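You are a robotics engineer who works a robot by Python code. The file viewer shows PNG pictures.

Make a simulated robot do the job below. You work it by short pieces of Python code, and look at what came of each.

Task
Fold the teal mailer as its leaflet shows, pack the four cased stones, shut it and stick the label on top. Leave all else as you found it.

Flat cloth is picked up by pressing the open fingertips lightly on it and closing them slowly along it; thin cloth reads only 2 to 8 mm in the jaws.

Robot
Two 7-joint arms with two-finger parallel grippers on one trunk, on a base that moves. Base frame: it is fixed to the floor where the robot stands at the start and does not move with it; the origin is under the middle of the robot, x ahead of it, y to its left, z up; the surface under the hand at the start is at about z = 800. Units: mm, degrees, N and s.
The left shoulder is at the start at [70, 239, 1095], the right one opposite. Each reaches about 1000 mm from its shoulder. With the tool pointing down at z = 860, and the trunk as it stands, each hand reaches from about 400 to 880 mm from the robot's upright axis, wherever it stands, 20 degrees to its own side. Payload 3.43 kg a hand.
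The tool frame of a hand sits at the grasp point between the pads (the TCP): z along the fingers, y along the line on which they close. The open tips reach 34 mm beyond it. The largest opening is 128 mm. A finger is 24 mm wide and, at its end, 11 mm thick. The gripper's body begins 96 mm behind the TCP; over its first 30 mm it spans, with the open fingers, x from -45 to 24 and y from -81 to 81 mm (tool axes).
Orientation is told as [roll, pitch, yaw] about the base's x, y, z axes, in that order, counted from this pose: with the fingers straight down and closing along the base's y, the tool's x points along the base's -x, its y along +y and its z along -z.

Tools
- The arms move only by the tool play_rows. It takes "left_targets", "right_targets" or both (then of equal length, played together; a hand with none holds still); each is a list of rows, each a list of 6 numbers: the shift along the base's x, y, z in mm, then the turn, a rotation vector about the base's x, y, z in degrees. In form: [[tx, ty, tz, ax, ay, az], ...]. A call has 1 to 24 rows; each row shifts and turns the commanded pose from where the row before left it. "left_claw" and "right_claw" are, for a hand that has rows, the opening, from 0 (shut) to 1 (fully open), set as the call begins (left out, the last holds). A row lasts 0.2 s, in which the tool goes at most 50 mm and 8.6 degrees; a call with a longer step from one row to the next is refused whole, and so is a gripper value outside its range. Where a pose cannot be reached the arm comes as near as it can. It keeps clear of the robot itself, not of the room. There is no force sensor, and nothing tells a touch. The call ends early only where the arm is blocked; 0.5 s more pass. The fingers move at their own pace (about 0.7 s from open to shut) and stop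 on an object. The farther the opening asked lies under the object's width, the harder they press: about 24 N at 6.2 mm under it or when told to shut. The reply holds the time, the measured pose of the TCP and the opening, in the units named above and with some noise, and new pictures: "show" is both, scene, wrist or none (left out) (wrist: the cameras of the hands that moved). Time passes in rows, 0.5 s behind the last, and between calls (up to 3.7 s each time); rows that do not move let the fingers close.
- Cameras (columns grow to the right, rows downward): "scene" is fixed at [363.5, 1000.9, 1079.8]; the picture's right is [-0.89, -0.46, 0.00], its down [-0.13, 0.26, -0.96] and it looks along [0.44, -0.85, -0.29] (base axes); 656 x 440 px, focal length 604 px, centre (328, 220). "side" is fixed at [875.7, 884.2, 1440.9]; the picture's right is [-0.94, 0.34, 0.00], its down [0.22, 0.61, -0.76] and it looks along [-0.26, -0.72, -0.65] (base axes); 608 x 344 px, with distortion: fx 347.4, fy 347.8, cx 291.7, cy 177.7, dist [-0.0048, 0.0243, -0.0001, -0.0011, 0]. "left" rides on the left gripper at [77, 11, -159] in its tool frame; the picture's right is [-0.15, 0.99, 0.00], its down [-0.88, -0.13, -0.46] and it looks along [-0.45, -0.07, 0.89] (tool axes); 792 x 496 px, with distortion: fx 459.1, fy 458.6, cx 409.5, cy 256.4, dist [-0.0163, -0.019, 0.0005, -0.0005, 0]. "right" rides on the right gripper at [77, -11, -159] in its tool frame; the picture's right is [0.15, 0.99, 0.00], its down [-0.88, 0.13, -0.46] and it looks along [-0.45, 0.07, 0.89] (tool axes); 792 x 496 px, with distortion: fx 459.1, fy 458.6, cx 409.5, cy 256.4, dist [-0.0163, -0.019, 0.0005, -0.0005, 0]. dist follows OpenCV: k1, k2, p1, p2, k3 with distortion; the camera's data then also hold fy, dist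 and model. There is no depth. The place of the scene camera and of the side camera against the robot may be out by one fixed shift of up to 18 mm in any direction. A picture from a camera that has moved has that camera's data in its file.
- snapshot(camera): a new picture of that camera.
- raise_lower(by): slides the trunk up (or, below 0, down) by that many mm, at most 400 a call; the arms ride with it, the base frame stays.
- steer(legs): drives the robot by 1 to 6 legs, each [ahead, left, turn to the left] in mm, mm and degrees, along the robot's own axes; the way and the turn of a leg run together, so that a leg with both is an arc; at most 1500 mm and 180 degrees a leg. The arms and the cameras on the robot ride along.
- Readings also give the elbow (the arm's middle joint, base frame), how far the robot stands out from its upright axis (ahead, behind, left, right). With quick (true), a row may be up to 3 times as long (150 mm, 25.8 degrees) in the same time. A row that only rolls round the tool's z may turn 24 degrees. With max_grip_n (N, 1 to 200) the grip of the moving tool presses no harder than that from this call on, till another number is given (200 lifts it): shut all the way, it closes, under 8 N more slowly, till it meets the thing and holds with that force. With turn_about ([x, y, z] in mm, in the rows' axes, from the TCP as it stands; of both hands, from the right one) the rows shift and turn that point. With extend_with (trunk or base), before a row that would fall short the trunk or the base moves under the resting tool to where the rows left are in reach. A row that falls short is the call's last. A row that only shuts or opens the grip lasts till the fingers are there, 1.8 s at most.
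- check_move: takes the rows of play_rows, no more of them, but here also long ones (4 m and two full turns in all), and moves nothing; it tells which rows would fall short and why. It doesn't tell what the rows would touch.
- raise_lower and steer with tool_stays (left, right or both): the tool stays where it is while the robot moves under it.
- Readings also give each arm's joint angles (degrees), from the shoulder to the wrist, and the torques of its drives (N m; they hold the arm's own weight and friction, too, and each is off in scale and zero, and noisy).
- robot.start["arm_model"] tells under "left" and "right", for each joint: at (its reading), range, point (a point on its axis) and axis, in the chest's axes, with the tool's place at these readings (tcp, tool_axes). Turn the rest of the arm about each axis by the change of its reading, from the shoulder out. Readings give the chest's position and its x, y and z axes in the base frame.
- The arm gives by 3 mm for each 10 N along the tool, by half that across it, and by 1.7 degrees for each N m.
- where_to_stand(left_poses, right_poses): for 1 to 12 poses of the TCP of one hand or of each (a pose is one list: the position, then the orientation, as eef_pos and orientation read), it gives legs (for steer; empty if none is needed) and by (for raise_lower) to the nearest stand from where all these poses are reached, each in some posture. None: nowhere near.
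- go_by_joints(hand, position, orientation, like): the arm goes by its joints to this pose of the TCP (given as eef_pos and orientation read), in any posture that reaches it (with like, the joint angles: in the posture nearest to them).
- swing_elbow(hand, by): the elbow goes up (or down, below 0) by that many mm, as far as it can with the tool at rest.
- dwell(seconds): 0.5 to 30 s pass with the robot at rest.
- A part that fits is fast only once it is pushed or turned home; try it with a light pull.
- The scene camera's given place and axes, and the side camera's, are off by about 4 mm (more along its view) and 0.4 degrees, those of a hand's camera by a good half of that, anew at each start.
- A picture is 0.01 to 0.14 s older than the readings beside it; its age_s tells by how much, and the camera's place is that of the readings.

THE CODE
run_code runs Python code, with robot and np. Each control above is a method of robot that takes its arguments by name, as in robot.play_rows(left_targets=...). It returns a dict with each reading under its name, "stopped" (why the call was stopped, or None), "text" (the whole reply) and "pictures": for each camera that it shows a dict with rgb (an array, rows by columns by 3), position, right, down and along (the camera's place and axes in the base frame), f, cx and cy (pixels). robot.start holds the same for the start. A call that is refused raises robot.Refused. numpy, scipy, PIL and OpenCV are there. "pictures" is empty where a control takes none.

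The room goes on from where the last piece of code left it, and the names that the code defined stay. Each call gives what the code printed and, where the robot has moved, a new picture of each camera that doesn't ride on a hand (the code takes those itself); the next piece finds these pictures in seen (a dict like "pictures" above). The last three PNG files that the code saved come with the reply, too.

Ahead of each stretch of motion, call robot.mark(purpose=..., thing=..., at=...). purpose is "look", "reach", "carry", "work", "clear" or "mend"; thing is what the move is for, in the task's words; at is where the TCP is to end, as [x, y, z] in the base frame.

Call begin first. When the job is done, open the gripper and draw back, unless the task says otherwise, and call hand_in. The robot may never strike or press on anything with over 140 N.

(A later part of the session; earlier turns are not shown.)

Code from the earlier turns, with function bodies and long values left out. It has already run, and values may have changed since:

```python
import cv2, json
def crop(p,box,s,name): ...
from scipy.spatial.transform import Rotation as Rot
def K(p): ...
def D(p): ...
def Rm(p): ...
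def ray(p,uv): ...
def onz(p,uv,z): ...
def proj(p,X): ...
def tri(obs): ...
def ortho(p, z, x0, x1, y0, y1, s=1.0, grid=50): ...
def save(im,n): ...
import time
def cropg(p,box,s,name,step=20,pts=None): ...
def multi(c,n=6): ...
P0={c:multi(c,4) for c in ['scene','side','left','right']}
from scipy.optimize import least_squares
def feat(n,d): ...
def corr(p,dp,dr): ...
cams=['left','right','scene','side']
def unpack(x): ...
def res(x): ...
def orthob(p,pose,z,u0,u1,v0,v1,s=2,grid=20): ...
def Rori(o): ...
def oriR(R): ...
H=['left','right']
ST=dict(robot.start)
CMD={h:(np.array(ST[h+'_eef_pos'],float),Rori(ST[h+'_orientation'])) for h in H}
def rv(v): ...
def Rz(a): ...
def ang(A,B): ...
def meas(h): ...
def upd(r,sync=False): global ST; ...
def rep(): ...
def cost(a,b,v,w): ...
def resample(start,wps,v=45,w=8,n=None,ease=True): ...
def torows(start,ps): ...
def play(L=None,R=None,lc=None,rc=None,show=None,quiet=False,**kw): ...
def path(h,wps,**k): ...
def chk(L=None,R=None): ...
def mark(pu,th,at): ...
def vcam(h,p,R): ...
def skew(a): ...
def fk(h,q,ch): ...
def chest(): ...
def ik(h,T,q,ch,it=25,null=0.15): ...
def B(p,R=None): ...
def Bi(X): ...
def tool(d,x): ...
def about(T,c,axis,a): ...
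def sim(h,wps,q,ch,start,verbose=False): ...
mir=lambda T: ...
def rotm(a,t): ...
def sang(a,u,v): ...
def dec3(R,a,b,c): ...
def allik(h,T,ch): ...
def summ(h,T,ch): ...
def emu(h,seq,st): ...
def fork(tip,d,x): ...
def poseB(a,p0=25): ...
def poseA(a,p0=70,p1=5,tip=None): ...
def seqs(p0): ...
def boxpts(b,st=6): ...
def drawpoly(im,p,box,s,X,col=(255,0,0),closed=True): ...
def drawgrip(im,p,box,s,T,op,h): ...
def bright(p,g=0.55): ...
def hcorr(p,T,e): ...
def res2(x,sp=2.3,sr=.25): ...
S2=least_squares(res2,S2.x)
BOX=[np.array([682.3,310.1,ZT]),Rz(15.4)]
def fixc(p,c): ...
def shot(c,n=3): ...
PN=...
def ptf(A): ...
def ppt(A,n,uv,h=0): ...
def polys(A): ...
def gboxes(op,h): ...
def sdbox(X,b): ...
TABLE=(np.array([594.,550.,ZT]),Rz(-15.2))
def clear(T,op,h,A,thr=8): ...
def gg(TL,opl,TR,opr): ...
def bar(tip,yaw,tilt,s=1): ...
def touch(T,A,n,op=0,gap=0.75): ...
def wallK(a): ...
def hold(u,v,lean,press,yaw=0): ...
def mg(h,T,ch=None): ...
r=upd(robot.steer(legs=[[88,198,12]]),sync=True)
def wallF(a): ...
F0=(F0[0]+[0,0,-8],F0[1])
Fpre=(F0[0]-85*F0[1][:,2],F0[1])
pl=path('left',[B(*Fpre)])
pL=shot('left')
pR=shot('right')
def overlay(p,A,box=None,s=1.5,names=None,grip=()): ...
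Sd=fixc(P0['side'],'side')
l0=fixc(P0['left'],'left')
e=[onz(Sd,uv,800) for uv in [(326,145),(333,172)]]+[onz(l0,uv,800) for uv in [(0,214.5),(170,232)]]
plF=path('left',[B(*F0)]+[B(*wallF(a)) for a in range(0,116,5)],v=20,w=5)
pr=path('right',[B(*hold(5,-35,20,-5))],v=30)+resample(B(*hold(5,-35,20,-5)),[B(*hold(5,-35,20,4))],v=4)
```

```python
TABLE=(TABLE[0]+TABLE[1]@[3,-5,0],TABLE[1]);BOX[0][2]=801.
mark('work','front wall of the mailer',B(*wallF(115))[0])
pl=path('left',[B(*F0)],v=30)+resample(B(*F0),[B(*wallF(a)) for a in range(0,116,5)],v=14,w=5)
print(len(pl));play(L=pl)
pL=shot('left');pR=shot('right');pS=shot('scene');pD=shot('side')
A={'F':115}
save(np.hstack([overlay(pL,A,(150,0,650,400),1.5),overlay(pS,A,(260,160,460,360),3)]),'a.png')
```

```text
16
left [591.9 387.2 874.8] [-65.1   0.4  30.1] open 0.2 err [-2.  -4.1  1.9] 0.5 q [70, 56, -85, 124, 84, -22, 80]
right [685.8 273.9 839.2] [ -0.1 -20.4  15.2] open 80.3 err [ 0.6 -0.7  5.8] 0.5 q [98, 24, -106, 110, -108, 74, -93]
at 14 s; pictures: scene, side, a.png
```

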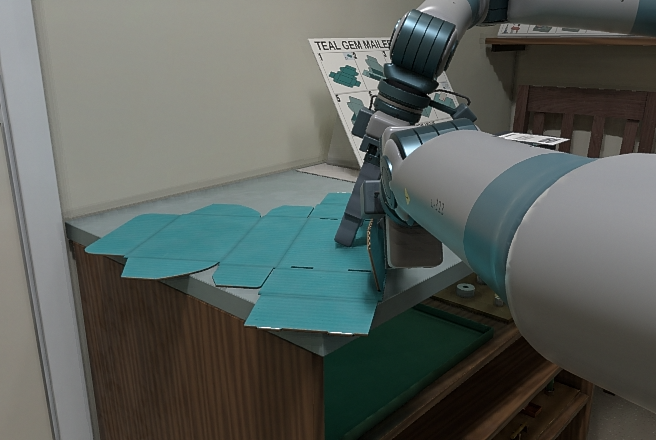

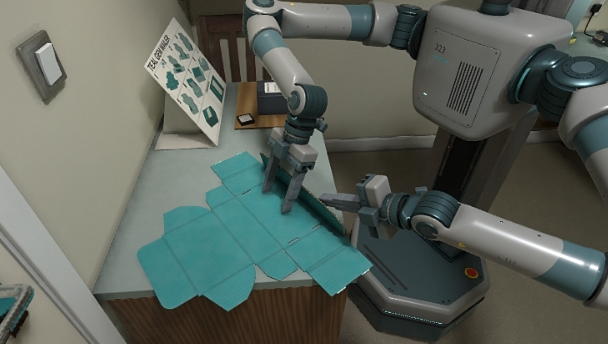

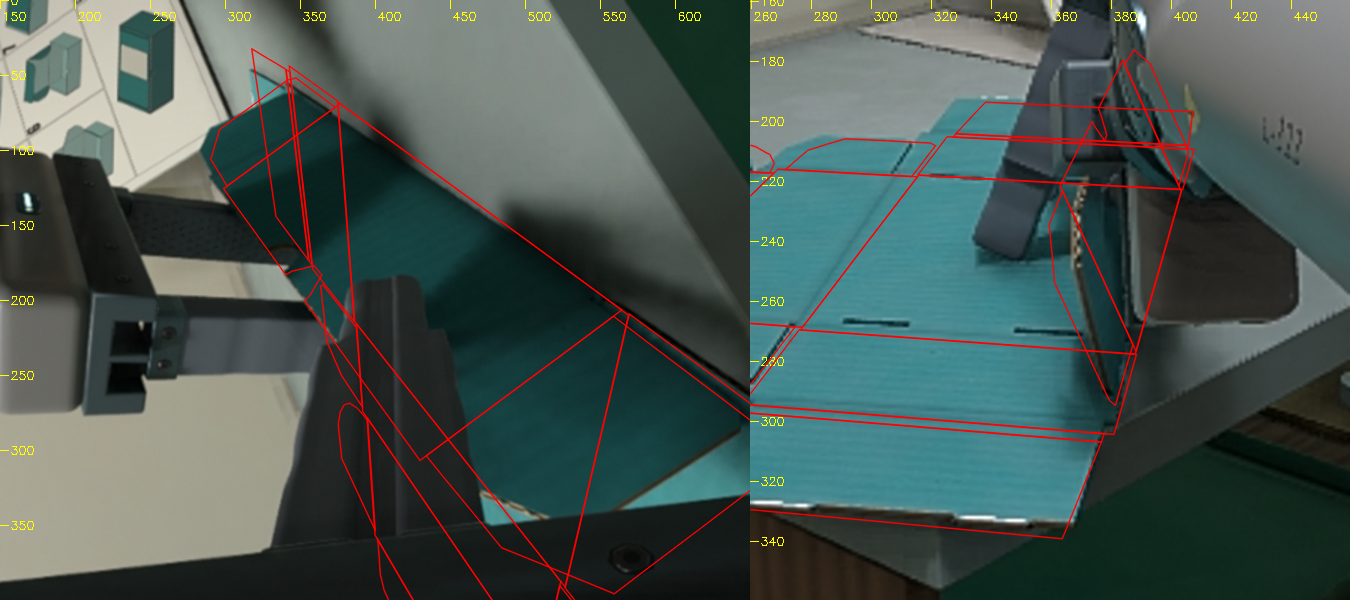

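```python
from scipy.ndimage import map_coordinates
ED=[]
for n,(par,c,ax,poly) in PN.items():
    q=np.array(poly,float)
    for a,b in zip(q,np.roll(q,-1,0)):
        L=np.linalg.norm(b-a)
        if L<8: continue
        hinge=None
        for m,(par2,c2,ax2,_) in PN.items():
            if par2 is None or not(m==n or par2==n): continue
            k=0 if ax2[0]==0 else 1
            if abs(a[k]-c2[k])<1.6 and abs(b[k]-c2[k])<1.6: hinge=m
        if hinge is not None and hinge!=n: continue
        k=max(1,int(L/7))
        for t in (np.arange(k)+.5)/k: ED.append((n,hinge,np.r_[a+(b-a)*t,1.],np.r_[(b-a)/L,0]))
names_=list(PN);EDi=np.array([names_.index(e[0]) for e in ED]);EDp=np.array([e[2] for e in ED]);EDt=np.array([e[3] for e in ED])
def edgesW(A,bx):
    T=ptf(A);t=np.array([T[n][0] for n in names_])[EDi];R=np.array([T[n][1] for n in names_])[EDi]
    return (np.einsum('nij,nj->ni',R,EDp)+t)@bx[1].T+bx[0],np.einsum('nij,nj->ni',R,EDt)@bx[1].T
def visible(p,X,A,bx,st):
    o=np.array(p['position']);vis=np.ones(len(X),bool);T=ptf(A);Dv=X-o;Ln=np.linalg.norm(Dv,axis=1)
    for i,n in enumerate(names_):
        R=bx[1]@T[n][1];t=bx[0]+bx[1]@T[n][0];ol=R.T@(o-t);dl=Dv@R
        s=(1-ol[2])/(dl[:,2]+1e-9);hit=ol[:2]+dl[:,:2]*s[:,None];q=np.array(PN[n][3],'f4')
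        for j in np.where((s>0)&((1-s)*Ln>5)&(EDi!=i)&vis&(hit>q.min(0)-2).all(1)&(hit<q.max(0)+2).all(1))[0]:
            if cv2.pointPolygonTest(q,(float(hit[j,0]),float(hit[j,1])),True)>-1.5: vis[j]=False
    ch=(np.array(st['chest position']),np.array(st['chest axes']).T)
    for h in H:
        P_,R=np.array(st[h+'_eef_pos']),Rori(st[h+'_orientation']);ol=R.T@(o-P_);dl=Dv@R
        f,b=gboxes(st[h+'_opening'],h)
        for bb in f+b:
            bb=np.array(bb,float)+[-2,2]
            if sdbox(ol[None],bb)[0]<3: continue
            t0=(bb[:,0]-ol)/(dl+1e-9);t1=(bb[:,1]-ol)/(dl+1e-9);lo=np.minimum(t0,t1).max(1);hi=np.maximum(t0,t1).min(1)
            vis&=~((lo<hi)&(hi>0)&(lo<1))
        pts=fk(h,st[h+'_joint angles'],ch)[2]
        for a,b_,rad in ((pts[1],pts[3],70),(pts[3],pts[5],60)):
            for c in np.linspace(a,b_,12):
                s=np.clip(((c-o)@Dv.T)/Ln**2,0,1);vis&=np.linalg.norm(o+Dv*s[:,None]-c,axis=1)>rad
    return vis
def fit(pics,A,free,pose=(0,1,5),rs=(10,6,4,3,2.5),verbose=True,setbox=True,prior=25):
    # pose idx: 0..2 shift (box axes), 3..5 turn
    A=dict(A);pose=list(pose);b0=[BOX[0].copy(),BOX[1].copy()];a0=np.array([A.get(n,0) for n in free],float)
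    def un(x):
        e=np.zeros(6);e[pose]=x[:len(pose)];return {**A,**dict(zip(free,x[len(pose):]))},[b0[0]+b0[1]@e[:3],b0[1]@rv(e[3:])]
    x=np.r_[np.zeros(len(pose)),a0];ims=[cv2.GaussianBlur((255*(p['rgb']/255.)**.7).astype('f4'),(0,0),0.7) for p in pics]
    for r_ in rs:
        Ac,bx=un(x);X,Tn=edgesW(Ac,bx);use=np.array([e[1] is None or abs(Ac.get(e[1],0))>35 for e in ED]);M=[]
        for p,im in zip(pics,ims):
            Cc=(X-p['position'])@Rm(p).T;ok=use&(Cc[:,2]>30)&(np.hypot(Cc[:,0],Cc[:,1])<1.15*Cc[:,2])
            ok&=visible(p,X,Ac,bx,p.get('st',ST));idx=np.where(ok)[0]
            if len(idx)==0: continue
            uv=proj(p,X[idx]);tn=proj(p,X[idx]+Tn[idx])-uv;tl=np.linalg.norm(tn,axis=1);tn/=tl[:,None];nn=np.c_[-tn[:,1],tn[:,0]]
            sc=p['f']/Cc[idx,2];rr=np.clip(r_*sc,1.6,28);ss=np.linspace(-1,1,41)
            G=uv[:,None,:]+nn[:,None,:]*(rr[:,None]*ss)[:,:,None]
            smp=lambda Q:np.stack([map_coordinates(im[...,c],[Q[...,1],Q[...,0]],order=1,mode='nearest') for c in range(3)],-1)
            c1=sum(smp(G+nn[:,None,:]*1.0+tn[:,None,:]*k) for k in(-1.5,0,1.5))/3;c0=sum(smp(G-nn[:,None,:]*1.0+tn[:,None,:]*k) for k in(-1.5,0,1.5))/3
            teal=lambda c:(c[...,1]+c[...,2])/2-c[...,0]
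            g=np.abs(teal(c1)-teal(c0))+0.25*np.abs((c1-c0).mean(-1));g*=(np.maximum(teal(c1),teal(c0))>12)
            j=(g*(1-.35*ss**2)).argmax(1);gm=g[np.arange(len(j)),j];Q=G[np.arange(len(j)),j]
            k=(gm>2.5)&(j>0)&(j<40)&(Q>3).all(1)&(Q[:,0]<im.shape[1]-4)&(Q[:,1]<im.shape[0]-4)&(tl>.15*sc)
            if k.any(): M.append((p,idx[k],Q[k],nn[k],np.minimum(gm[k]/15,1)/np.hypot(.7,sc[k]*0.9)))
        def rs_(x):
            Xw,_=edgesW(*un(x));return np.concatenate([((proj(p,Xw[i])-Q)*nn).sum(1)*w for p,i,Q,nn,w in M]+[(x-np.r_[np.zeros(len(pose)),a0])/prior])
        s=least_squares(rs_,x,loss='cauchy',f_scale=max(1,r_/4),max_nfev=12);x=s.x
    Ac,bx=un(x);sd=np.sqrt(np.diag(np.linalg.inv(s.jac.T@s.jac)))
    if verbose: print('box',bx[0],np.round(Rot.from_matrix(bx[1]).as_euler('xyz',degrees=True),1),{n:(round(float(Ac[n]),1),round(float(e),1)) for n,e in zip(free,sd[len(pose):])},'n',[len(m[1]) for m in M],'med',round(float(np.median(np.abs(s.fun))),2))
    if setbox: BOX[0],BOX[1]=bx
    return Ac
def shot(c,n=3):
    p=fixc(multi(c,n),c);p['st']=dict(ST);return p
def overlay(p,A,box=None,s=1.5):
    box=box or (0,0,p['rgb'].shape[1],p['rgb'].shape[0]);im=cropg(p,box,s,None,step=50 if s<2.5 else 20)
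    X,_=edgesW(A,BOX);Cc=(X-p['position'])@Rm(p).T;ok=(Cc[:,2]>30)&(np.hypot(Cc[:,0],Cc[:,1])<1.15*Cc[:,2])&visible(p,X,A,BOX,p.get('st',ST))
    if ok.any():
        for q in (proj(p,X[ok])+.5-box[:2])*s: cv2.circle(im,(int(q[0]*4),int(q[1]*4)),5,(255,40,40),-1,cv2.LINE_AA,2)
    return im
t=time.time()
A=fit([pL,pR,pS,pD],{'F':112},['F','eFL','eFR'],pose=(0,1,2,5),rs=(14,10,6,4,3,2.5));print(time.time()-t)
save(np.hstack([overlay(pD,A,(125,135,385,325),3),overlay(pL,A,(250,20,650,400),1.5)]),'a.png');save(overlay(pR,A,s=1.2),'b.png')
```

```text
box [692.8 303.1 799.6] [ 0.   0.  17.7] {'F': (108.6, 0.5), 'eFL': (-0.5, 0.6), 'eFR': (-4.2, 0.6)} n [111, 68, 220, 314] med 0.35
2.2896504402160645
at 14 s; pictures: a.png, b.png
```

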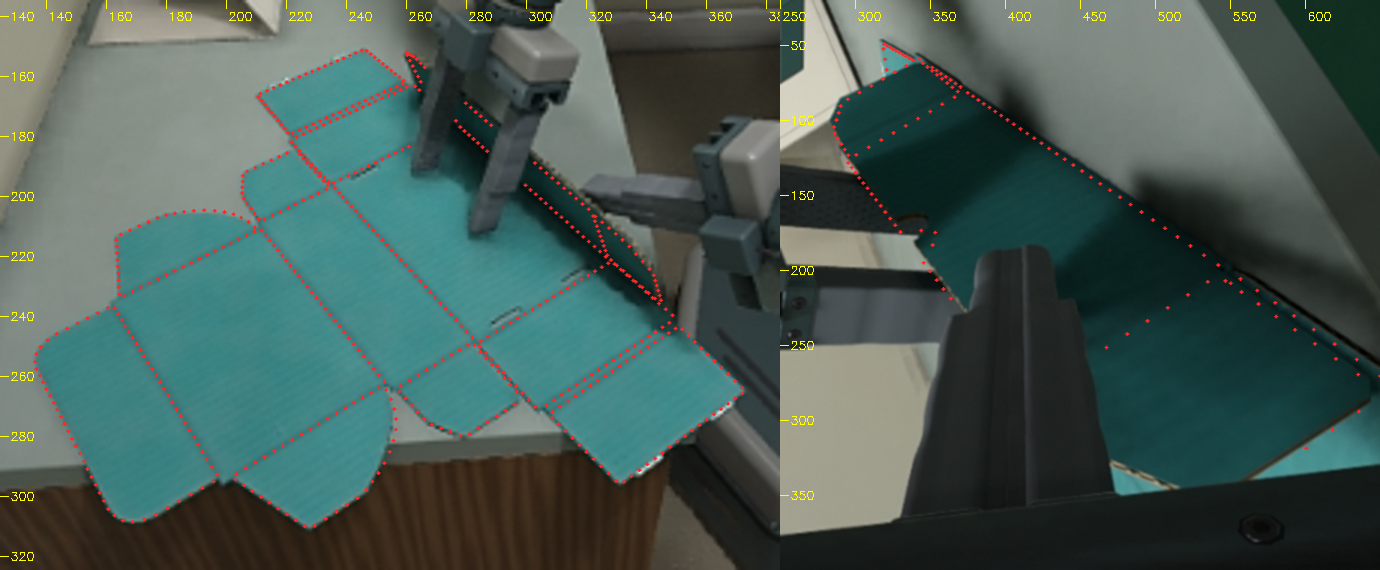

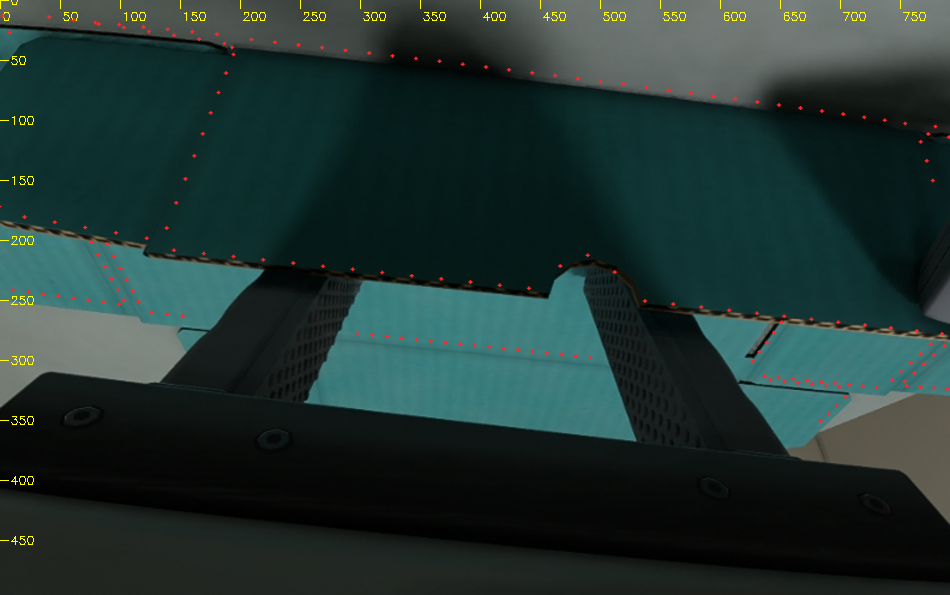

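```python
tq0=np.array(ST['left_joint torques']);tr0=np.array(ST['right_joint torques'])
T=wallF(90);T=(T[0]+[-28,0,0],T[1])
mark('work','front wall of the mailer',B(*T)[0])
play(L=path('left',[B(*T)],v=15))
print(tq0,ST['left_joint torques'],tr0,ST['right_joint torques'])
def allshots(n=2): return [shot(c,n) for c in cams]
PP=allshots();pL,pR,pS,pD=PP
save(np.hstack([overlay(pL,{'F':85},(250,20,650,400),1.5),overlay(pR,{'F':85},s=1.149)[:570]]) if False else overlay(pL,{'F':85},s=1.2),'a.png')
```

```text
left [549.3 362.4 872.5] [-64.7  -0.1  32.7] open 0.2 err [-2.1 -2.4  1.5] 0.3 q [62, 56, -78, 133, 58, -28, 104]
right [685.8 274.  839.2] [ -0.1 -20.3  15.2] open 80.3 err [ 0.6 -0.6  5.8] 0.4 q [98, 24, -106, 110, -108, 74, -93]
[19.4  7.2  9.9  0.2 -0.4  1.2 -0.1] [16.86, 6.08, 8.7, 3.51, -0.31, 0.85, -0.04] [21.5 -0.8  6.2 -0.1  0.9 -0.2  0. ] [21.52, -0.49, 6.1, -0.03, 0.9, -0.36, 0.01]
at 16 s; pictures: scene, side, a.png
```

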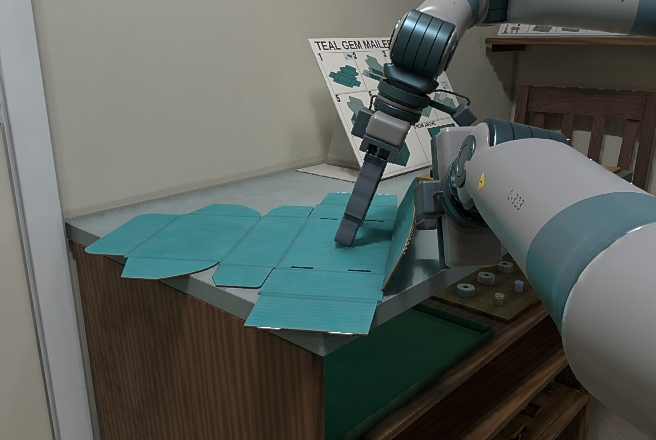

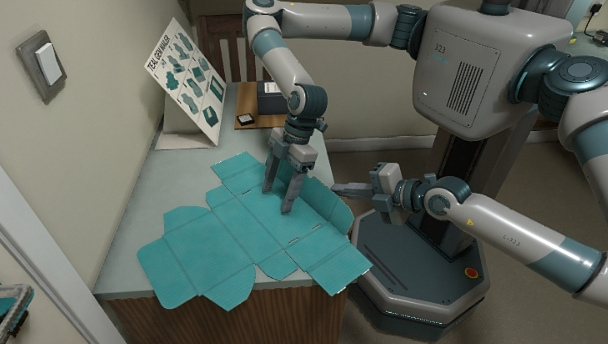

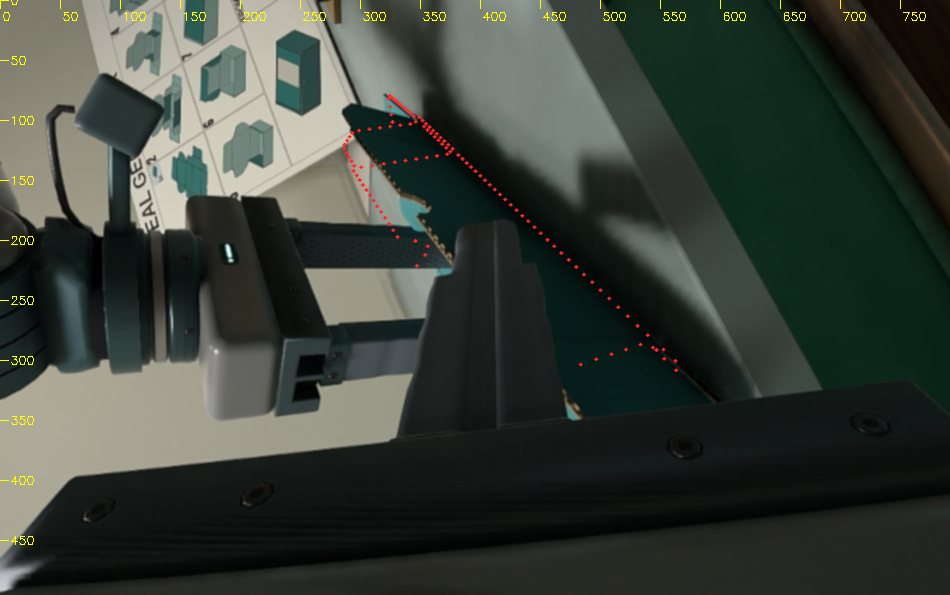

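```python
A=fit(PP,{'F':68},['F','eFL','eFR'],pose=(0,1,2,5))
def inbox(h):
    p,R=meas(h);return Bi(p),BOX[1].T@R
print(clear(inbox('left'),0,'left',A,25))
save(np.hstack([overlay(pS,A,(260,160,460,360),3),overlay(pR,A,s=1.21)[:600]]),'a.png')
```

```text
box [693.4 303.2 799.7] [ 0.   0.  17.8] {'F': (67.9, 0.2), 'eFL': (0.6, 0.4), 'eFR': (-0.7, 0.5)} n [86, 81, 305, 308] med 0.32
{'f:F': 4.2, 'f:eFL': 14.0}
at 16 s; pictures: a.png
```

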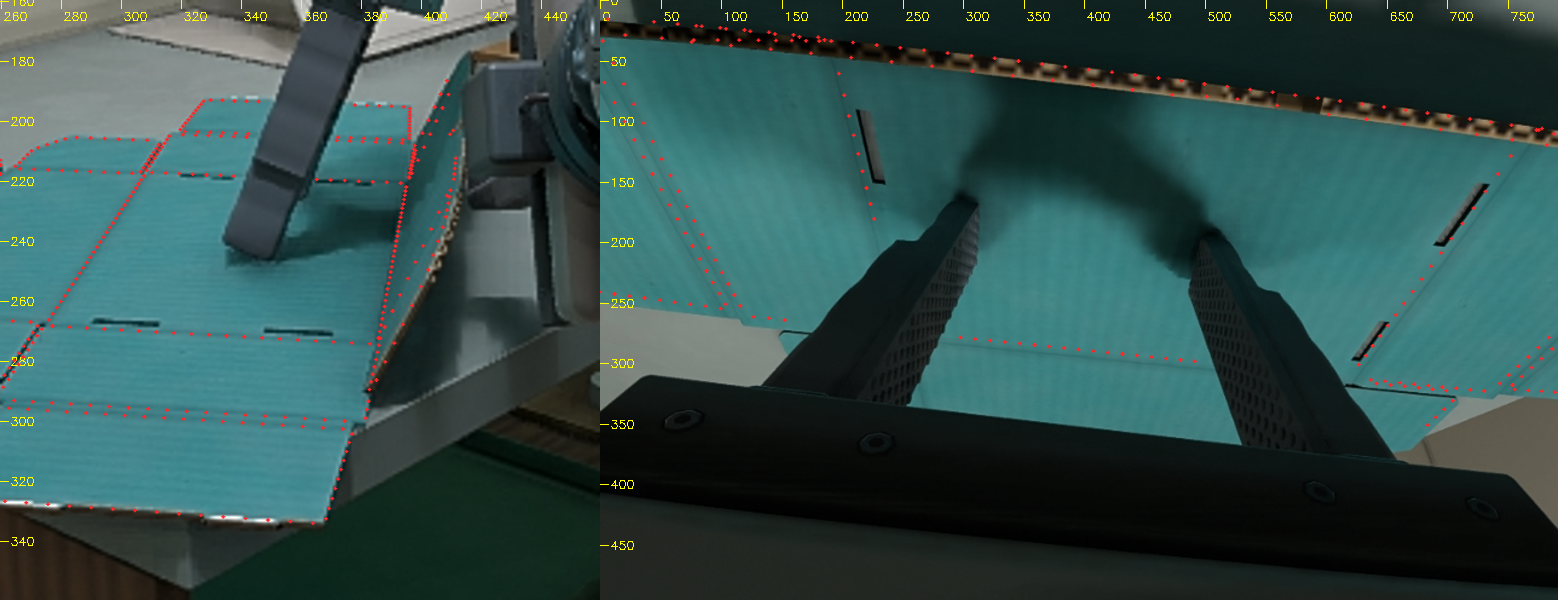

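```python
def jac(h,q,P_=None,ch=None):
    p,R,pts,axs=fk(h,q,ch or chest());P_=p+34*R[:,2] if P_ is None else P_
    return np.cross(axs,(P_-pts)/1000),axs,R,pts
for q,t in [([70,56,-85,124,84,-22,80],tq0),(ST['left_joint angles'],np.array(ST['left_joint torques']))]:
    J,axs,R,pts=jac('left',q)
    print(np.round(J,2).tolist(),'grav unit',np.round(axs@np.cross(R[:,2],[0,0,1]),2).tolist(),t.tolist())
cropg(pR,(160,60,300,170),5,'a.png',10);cropg(pR,(610,130,760,330),4,'b.png',10)
```

```text
[[0.23, 0.05, 0.48], [0.07, 0.56, -0.07], [0.23, 0.02, 0.5], [-0.44, -0.36, 0.16], [-0.08, -0.06, 0.02], [0.1, -0.07, 0.24], [0.0, 0.0, 0.0]] grav unit [0.28, -0.29, 0.69, 0.25, 0.06, 0.89, 0.0] [19.39, 7.21, 9.91, 0.22, -0.43, 1.17, -0.14]
[[0.23, 0.05, 0.44], [0.08, 0.53, -0.1], [0.24, 0.05, 0.47], [-0.45, -0.32, 0.19], [-0.11, -0.06, -0.03], [0.0, -0.13, 0.24], [0.0, 0.0, 0.0]] grav unit [0.32, -0.4, 0.69, 0.3, -0.1, 0.88, 0.0] [16.86, 6.08, 8.7, 3.51, -0.31, 0.85, -0.04]
at 16 s; pictures: a.png, b.png
```

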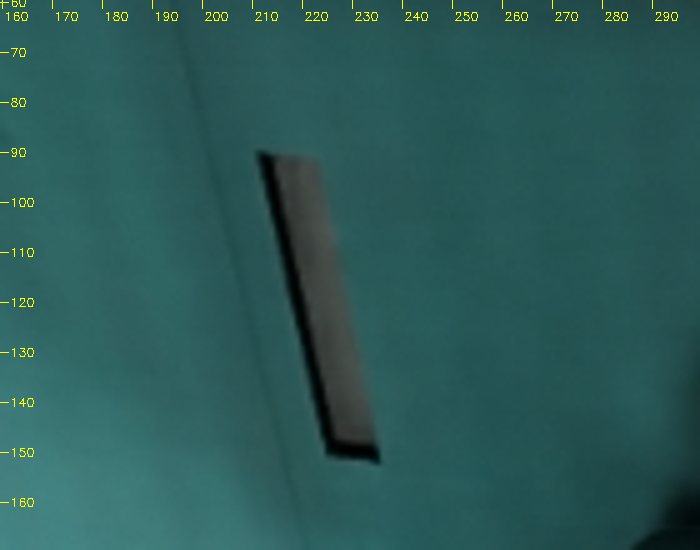

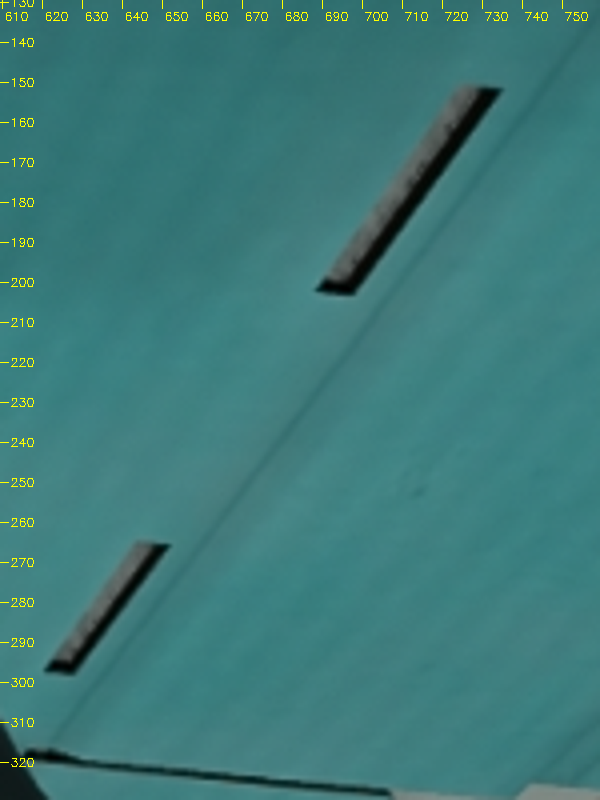

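```python
rawR=multi('right',4);rawS=multi('scene',4);TR2=meas('right')
ob2R=dict(sRF=(223.9,121.1),sLF=(711.5,176.9),sLB=(636.3,281.4))
bx=(230,180,420,345);cropg(rawS,bx,6,'a.png',10)
```

```text
at 16 s; pictures: a.png
```

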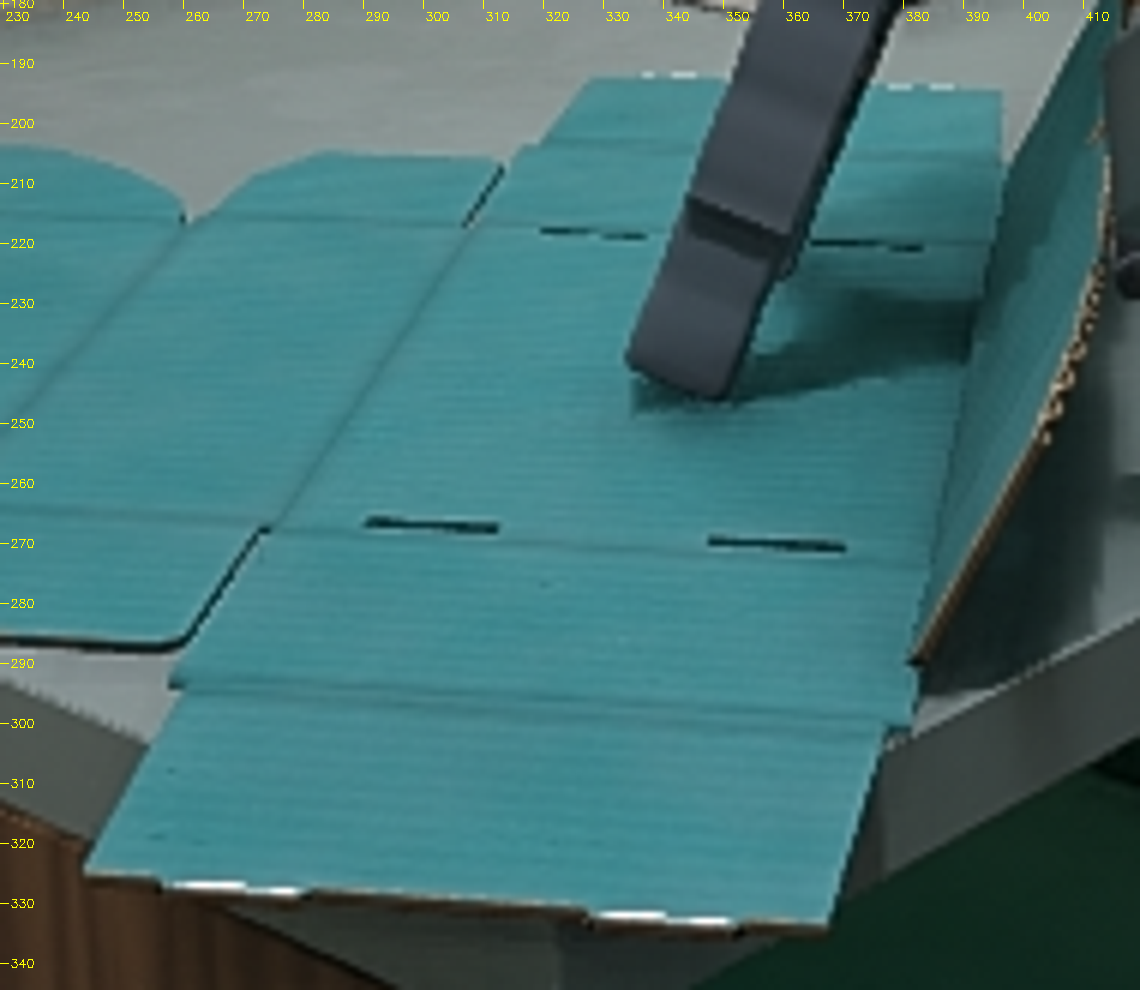

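```python
g=lambda X,Y:(230+X/6-.5,180+Y/6-.5)
ob2S=dict(sLF=g(777,544),sLB=g(432,525),sRB=g(593,234),iRF=g(1002,91),iRB=g(592,77),iLF=g(827,923),iLB=g(84,871))
def res3(x):
    r=list(res2(x[:-3],2.6,.25));E=x[19:43].reshape(4,6);d=x[4:16];p2=x[-3:]
    a=np.radians(p2[2]);R2=np.array([[np.cos(a),-np.sin(a)],[np.sin(a),np.cos(a)]]);W=lambda n:[*(p2[:2]+R2@feat(n,d)),x[2]]
    r+=list(((proj(hcorr(rawR,TR2,E[1]),[W(n) for n in ob2R])-np.array(list(ob2R.values())))/1.2).ravel())
    qs=corr(rawS,E[2,:3]+x[16:19],E[2,3:])
    r+=list(((proj(qs,[W(n) for n in ob2S])-np.array(list(ob2S.values())))/.5).ravel())
    r+=list(((proj(qs,np.array([[-12,49,34],[12,49,34]])@TR2[1].T+TR2[0])-np.array([g(622,366),g(722,408)]))/1.).ravel())
    r.append((x[2]-803.3)/.5)
    return np.array(r)
S3=least_squares(res3,np.r_[S2.x,693,303,17.8]);x=S3.x
print(S3.cost,x[:4],x[4:16],x[16:19],x[43:]);print(np.round(x[19:43].reshape(4,6),2).tolist());print(res3(x)[-25:])
E_=x[19:43].reshape(4,6);SH=x[16:19]
BOX=[np.array([x[-3],x[-2],x[2]-2]),Rz(x[-1])]
PP=allshots();pL,pR,pS,pD=PP
A=fit(PP,A,['F','eFL','eFR'],pose=(0,1,2,5))
for p in PP: fit([p],A,['F'],pose=(0,1,5),setbox=False)
```

```text
44.52759618528496 [682.4 309.9 803.7  15.4] [  60.6  259.2   67.5  182.8   35.   102.  -139.    11.  -121.3  167.8
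  239.9  161.9] [-6.9  5.5 -6.1] [  11.5   33.6   64.8   22.4 -104.    54.5   29.9  693.3  304.    17.8]
[[0.42, 1.28, -2.48, 0.19, -0.14, -0.1], [-4.3, 2.86, -1.63, -0.23, -0.37, -0.3], [-0.63, -0.86, 0.33, 0.28, -0.2, -0.31], [0.01, 1.35, -0.88, 0.24, -0.25, 0.06]]
[ 0.6 -1.7 -1.  -1.4 -0.6 -2.1 -0.5  0.4 -0.4  0.4 -0.7 -0.  -0.7  0.2
 -0.8  0.   0.1  0.6 -0.9  0.4 -0.6  0.2 -0.6  0.2  0.7]
box [693.8 303.2 802. ] [ 0.   0.  17.8] {'F': (66.4, 0.2), 'eFL': (1.4, 0.4), 'eFR': (-1.6, 0.4)} n [92, 77, 301, 307] med 0.31
box [691.7 304.  802. ] [ 0.   0.  18.6] {'F': (63.8, 0.4)} n [105] med 0.33
box [696.1 307.9 802. ] [ 0.   0.  17.9] {'F': (63.9, 0.2)} n [103] med 0.16
box [693.9 302.5 802. ] [ 0.   0.  17.8] {'F': (66.5, 0.4)} n [301] med 0.27
box [693.5 303.9 802. ] [ 0.   0.  17.7] {'F': (66.5, 0.7)} n [306] med 0.21
at 16 s; pictures: none, as the robot has not moved
```

```python
BOX[0]=np.array([693.6,304.,801.3])
def touch(T,A,n,op=0,gap=1.5):
    t,R=ptf(A)[n];nn=R[:,2];c=np.array([[x,y,34] for x in(-11.5,11.5) for y in(-op/2-10,op/2+10)])@T[1].T+T[0]
    return (T[0]-nn*(((c-t)@nn).max()-1+gap),T[1])
def hold(u,v,lean,press):
    l=np.radians(lean);T=fork((u,v,2.7+11.5*np.sin(l)),(np.sin(l),0,-np.cos(l)),(-1,0,0));return (T[0]-[0,0,press],T[1])
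Hd=hold(26,-15,12,7);print(clear(hold(26,-15,12,0),108,'right',{'F':143},10),[gg(wallF(a),0,Hd,108) for a in (90,110,132,143)],clear(wallF(132),0,'left',{'F':132}))
c=inbox('right')
mark('reach','teal mailer base',B(*Hd)[0])
pr=path('right',[B(c[0]+[0,0,10],c[1]),B(*hold(26,-15,12,-10))],v=20)
play(R=pr[:2],quiet=True) if False else None
play(R=path('right',[B(c[0]+[0,0,8],c[1])],v=20),quiet=True)
play(R=path('right',[B(*hold(26,-15,12,-7))],v=20)+resample(B(*hold(26,-15,12,-7)),[B(*Hd)],v=6),rc=108)
mark('work','front wall of the mailer',B(*wallF(132))[0])
play(L=path('left',[B(*wallF(a)) for a in range(66,133,6)],v=10,w=5))
tq0=np.array(ST['left_joint torques']);print(tq0)
PP=allshots();pL,pR,pS,pD=PP
A=fit(PP,{'F':130},['F'],pose=(0,1,5));print(clear(inbox('left'),0,'left',A))
save(np.hstack([overlay(pL,A,(250,20,650,400),1.5),overlay(pR,A,s=1.15)[:570]]),'a.png')
```

```text
{'f:base': 2.0, 'f:table': 3.9} [67, 48, 31, 24] {'f:F': 1.6}
left [548.7 363.3 873.7] [-64.7  -0.1  32.7] open 0.2 err [-2.7 -1.5  2.7] 0.3 q [62, 56, -78, 133, 58, -28, 104]
right [714.8 295.  838. ] [  0.  -12.4  17.8] open 108.2 err [-1.4 -0.5  5.4] 0.4 q [97, 20, -103, 97, -97, 74, -108]
left [614.4 384.4 870.1] [-65.3   0.2  32.5] open 0.2 err [-1.8 -1.6  1.8] 0.5 q [71, 53, -86, 121, 77, -21, 87]
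right [715.1 295.2 837.9] [  0.  -12.4  17.7] open 108.2 err [-1.1 -0.3  5.3] 0.4 q [97, 20, -103, 96, -97, 74, -108]
[18.9  7.2  9.2 -0.  -0.6  0.5 -0.1]
box [700.9 306.3 801.3] [ 0.   0.  16.2] {'F': (120.7, 0.3)} n [54, 61, 210, 283] med 0.36
{'f:F': 2.4}
at 21 s; pictures: scene, side, a.png
```

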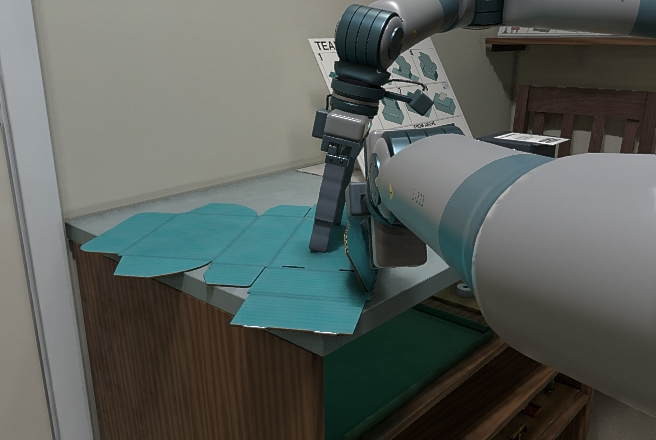

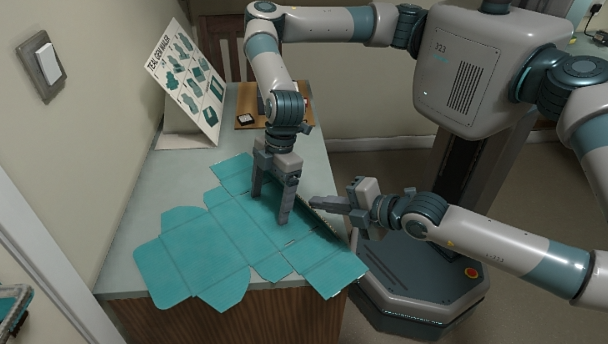

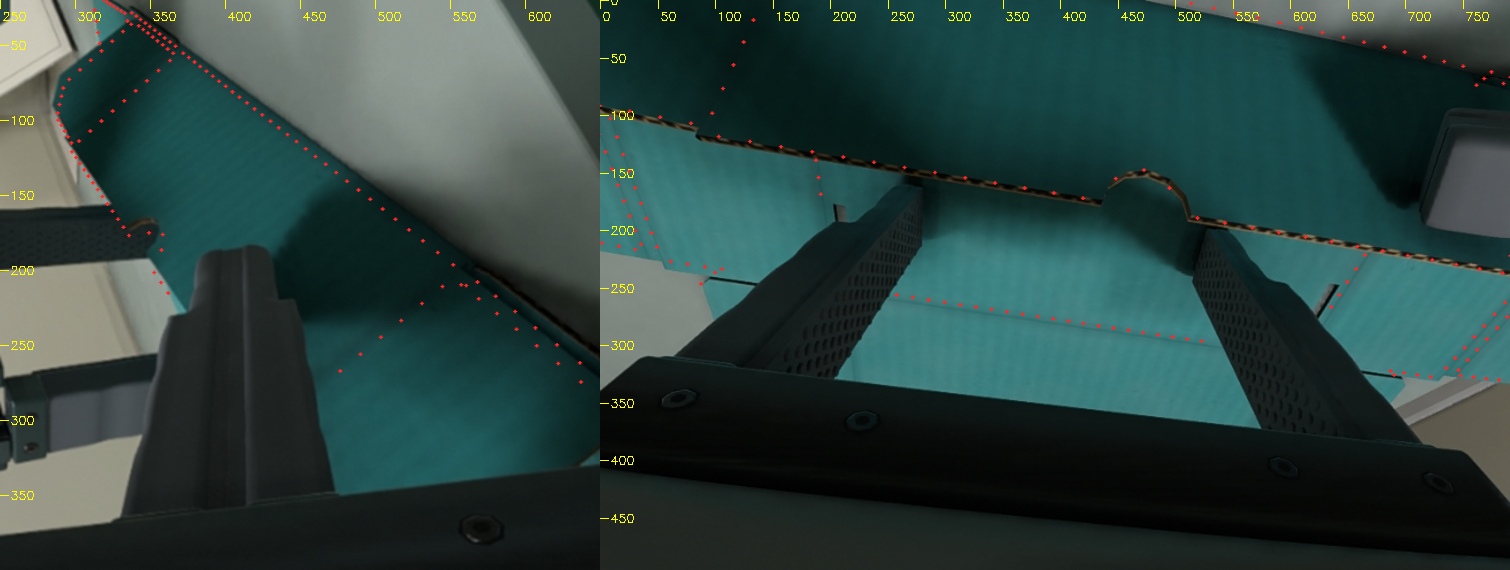

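```python
print(ST['right_joint torques'])
upd(robot.dwell(seconds=1.0));rep();print(ST['right_joint torques'],ST['left_joint torques'],ST['clock'])
PP2=allshots();A=fit(PP2,A,['F'],pose=(0,1,5))
print(np.abs(PP2[1]['rgb'].astype(int)-pR['rgb']).mean())
save(np.hstack([cropg(bright(PP2[1]),(200,120,600,300),3,None)]),'a.png')
cropg(PP2[2],(280,190,400,290),7,'b.png')
```

```text
[22.14, 0.13, 5.29, -1.71, 0.04, 0.08, 0.07]
left [614.5 384.5 870.1] [-65.2   0.2  32.6] open 0.2 err [-1.7 -1.5  1.8] 0.3 q [71, 53, -86, 121, 77, -21, 87]
right [715.1 295.2 837.9] [  0.  -12.3  17.8] open 108.2 err [-1.1 -0.3  5.3] 0.3 q [97, 20, -103, 96, -97, 74, -108]
[22.57, 0.5, 5.29, -1.61, 0.17, 0.14, 0.04] [19.26, 7.25, 9.14, 0.09, -0.46, 0.45, -0.08] 21.9
box [701.1 306.4 801.3] [ 0.   0.  16.2] {'F': (120.9, 0.3)} n [59, 61, 210, 284] med 0.34
2.9153039127837514
at 22 s; pictures: scene, side, a.png, b.png
```

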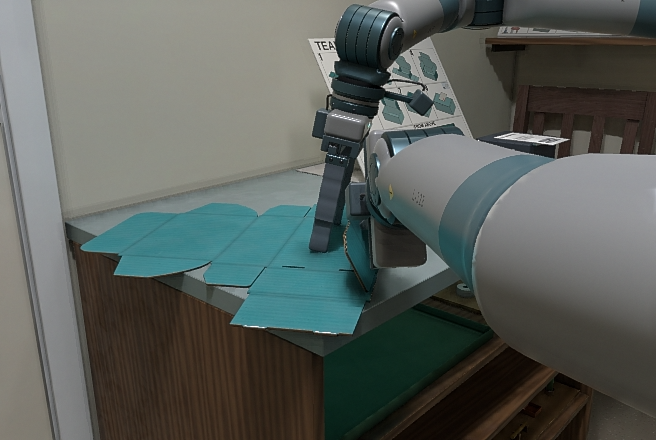

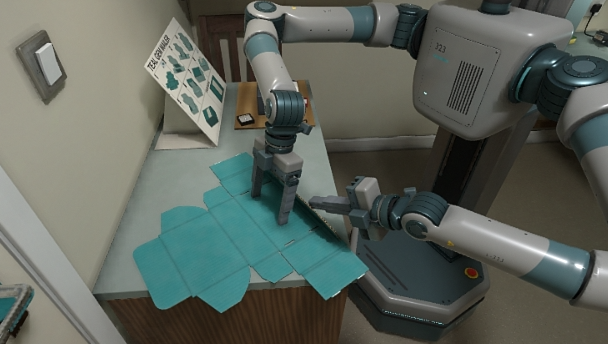

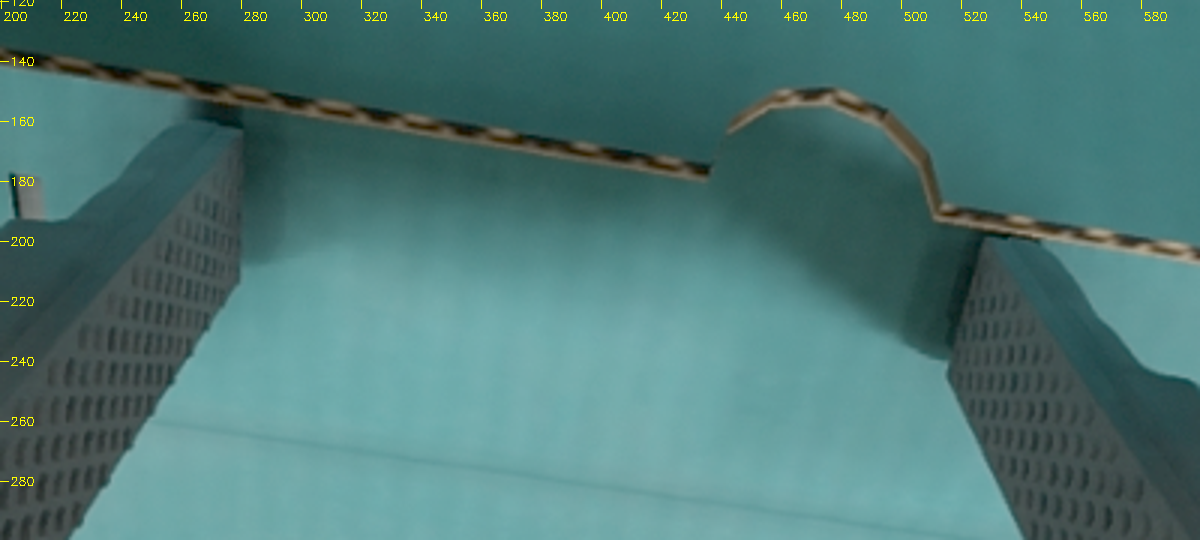

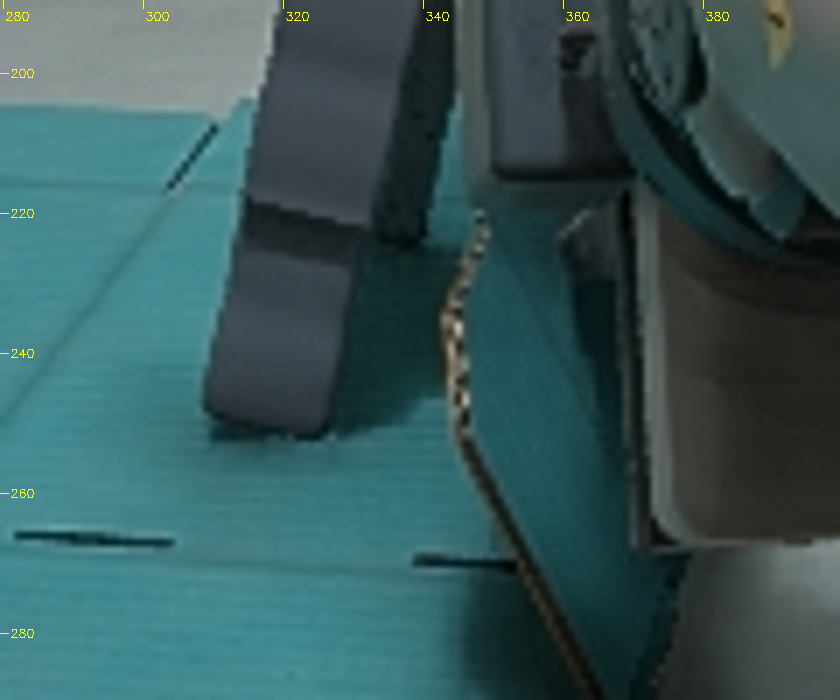

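```python
CH0=(np.zeros(3),np.eye(3))
def gfeat(h,q):
    p,R,pts,axs=fk(h,q,CH0);S_,E,W=pts[1],pts[3],pts[5];z=np.array([0,0,1.]);F=np.zeros((7,4))
    u=lambda v:v/np.linalg.norm(v)
    for j in range(7):
        if j<3: F[j,0]=axs[j]@np.cross(u(E-S_),z)
        if j<4: F[j,1]=axs[j]@np.cross(u(W-E),z)
        F[j,2]=axs[j]@np.cross(R[:,2],z);F[j,3]=axs[j]@np.cross(R[:,0],z)
    return F
GL=[('left',robot.start['left_joint angles'],robot.start['left_joint torques']),('right',robot.start['right_joint angles'],robot.start['right_joint torques']),
('right',[128.1,28.8,-96.9,126.2,-92.7,99.6,-63.5],[21.46,-1.7,7.48,-5.86,-0.67,0.23,0.11]),('left',[91.2,78.2,-64.8,104.3,97.2,-115.3,27.8],[13.59,0.64,8.43,-0.65,-0.17,-0.04,-0.13]),
('left',[62,56,-78,133,58,-28,104],[16.86,6.08,8.7,3.51,-0.31,0.85,-0.04])]
X=np.vstack([gfeat(h,q) for h,q,t in GL]);Y=np.concatenate([t for h,q,t in GL]);GM=np.linalg.lstsq(X,Y,rcond=None)[0];print(GM.round(2).tolist());print((Y-X@GM).reshape(-1,7))
def force(h,q=None,t=None):
    q=ST[h+'_joint angles'] if q is None else q;t=np.array(ST[h+'_joint torques'] if t is None else t)
    J,axs,R,pts=jac(h,q);d=t-gfeat(h,q)@GM;w=1/np.array([1,1,.8,.8,.2,.2,.2])
    F=np.linalg.lstsq(J*w[:,None],d*w,rcond=None)[0];return BOX[1].T@F,d
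print(force('right'),force('left'))
print(force('right',[98,24,-106,110,-108,74,-93],[22.09,0.36,6.41,-1.72,0.07,-0.3,0.15]),force('right',[98,24,-106,110,-108,74,-93],[21.52,-0.49,6.1,-0.03,0.9,-0.36,0.01]),force('left',[70,56,-85,124,84,-22,80],[19.39,7.21,9.91,0.22,-0.43,1.17,-0.14]))
```

```text
[27.5, 8.08, 1.18, 0.3]
[[-0.2  1.6 -0.4  0.3 -0.2  0.1 -0.1]
 [ 0.5  0.7 -0.2 -0.9 -0.3 -0.2  0.1]
 [ 0.9  0.6  0.  -1.3 -0.2 -0.   0.1]
 [-0.3  1.2 -0.3 -0.  -0.3  0.2 -0.1]
 [-1.3  0.   0.   0.5 -0.5 -0.2 -0.3]]
(array([  2.2,  -0.4, -12.2]), array([-6.5,  0.6, -4.6, -0.7,  0.1,  0.1,  0. ])) (array([ 4. ,  2.8, -2.4]), array([-1.6,  3.1, -0.6, -2.3, -0.8, -0.6, -0.3]))
(array([  3.5,   0.8, -10.8]), array([-5.2,  0.6, -3.2, -1.1,  0.2, -0.3,  0.2])) (array([ -0.2,   1.3, -10.3]), array([-5.8, -0.2, -3.5,  0.6,  1. , -0.4,  0. ])) (array([ 4.8,  1.8, -0.7]), array([-0.5,  2.7,  0.4, -2.2, -0.8,  0.1, -0.4]))
at 22 s; pictures: none, as the robot has not moved
```

```python
mark('work','front wall of the mailer',B(*wallF(133))[0])
c=CMD['right'];pl=path('left',[B(*wallF(a)) for a in (126,133)],v=6,w=5)
play([CMD['left']]*2+pl,[(c[0]-[0,0,3.5],c[1]),(c[0]-[0,0,7],c[1])])
print(force('right')[0],force('left')[0])
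PP=allshots();pL,pR,pS,pD=PP
A=fit(PP,{'F':130},['F'],pose=(0,1,5));print(clear(inbox('left'),0,'left',A))
for p in PP: fit([p],A,['F'],pose=(),setbox=False)
```

```text
left [622.1 387.7 868.2] [-65.    0.   31.1] open 0.2 err [-4.8 -3.1  0.3] 0.1 q [72, 53, -88, 118, 88, -20, 76]
right [715.1 295.3 837.8] [  0.  -12.3  17.8] open 108.2 err [-1.1 -0.2 12.2] 0.3 q [97, 20, -103, 96, -97, 74, -109]
[  4.7   1.8 -24.2] [ 5.7  0.  -1.3]
box [701.4 306.2 801.3] [ 0.   0.  16.3] {'F': (130.7, 0.3)} n [90, 64, 201, 291] med 0.35
{'f:F': 3.4}
box [701.4 306.2 801.3] [ 0.   0.  16.3] {'F': (128.1, 0.5)} n [91] med 0.84
box [701.4 306.2 801.3] [ 0.   0.  16.3] {'F': (135.6, 0.8)} n [64] med 0.88
box [701.4 306.2 801.3] [ 0.   0.  16.3] {'F': (126.0, 1.0)} n [201] med 0.2
box [701.4 306.2 801.3] [ 0.   0.  16.3] {'F': (130.2, 0.4)} n [293] med 0.31
at 23 s; pictures: scene, side
```

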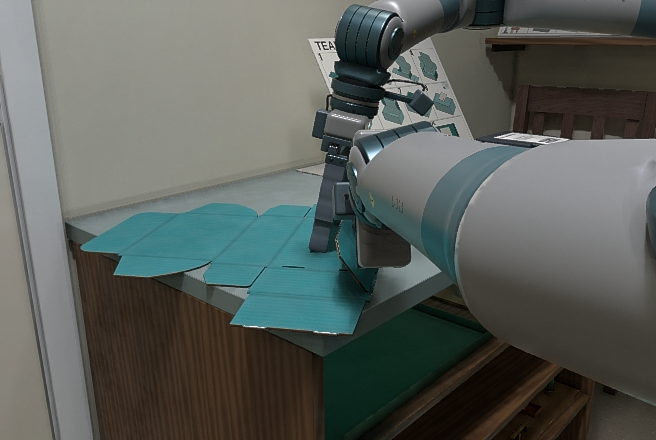

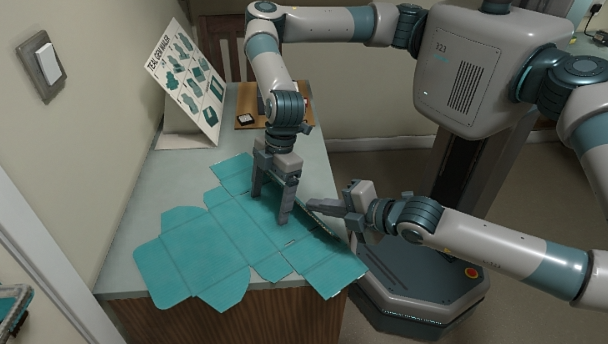

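```python
T=wallF(90);T=(T[0]+[-18,0,0],T[1])
mark('clear','front wall of the mailer',B(*T)[0])
play(L=path('left',[B(*wallF(110)),B(*T)],v=20))
PP=allshots();pL,pR,pS,pD=PP
A=fit(PP,{'F':87},['F'],pose=(0,1,5));print(clear(inbox('left'),0,'left',A,20))
for p in PP: fit([p],A,['F'],pose=(0,),setbox=False)
save(np.hstack([overlay(pS,A,(280,160,440,330),3.4)[:570],overlay(pR,A,s=1.15)[:570]]),'a.png')
```

```text
left [567.7 372.1 874.9] [-65.   -0.2  31.3] open 0.2 err [-2.8 -1.9  2.2] 0.2 q [68, 56, -85, 129, 67, -23, 96]
right [715.2 295.3 837.8] [  0.  -12.3  17.8] open 108.2 err [-1.  -0.2 12.2] 0.3 q [97, 20, -103, 96, -97, 74, -109]
box [701.6 306.2 801.3] [ 0.   0.  16.3] {'F': (75.1, 0.3)} n [83, 28, 256, 294] med 0.29
{'f:F': 4.1, 'f:eFL': 13.3}
box [700.  305.7 801.3] [ 0.   0.  16.3] {'F': (72.3, 0.3)} n [110] med 0.33
box [704.7 307.1 801.3] [ 0.   0.  16.3] {'F': (73.1, 0.5)} n [39] med 0.2
box [701.7 306.3 801.3] [ 0.   0.  16.3] {'F': (75.4, 0.5)} n [257] med 0.27
box [701.3 306.2 801.3] [ 0.   0.  16.3] {'F': (74.9, 0.6)} n [294] med 0.29
at 25 s; pictures: scene, side, a.png
```

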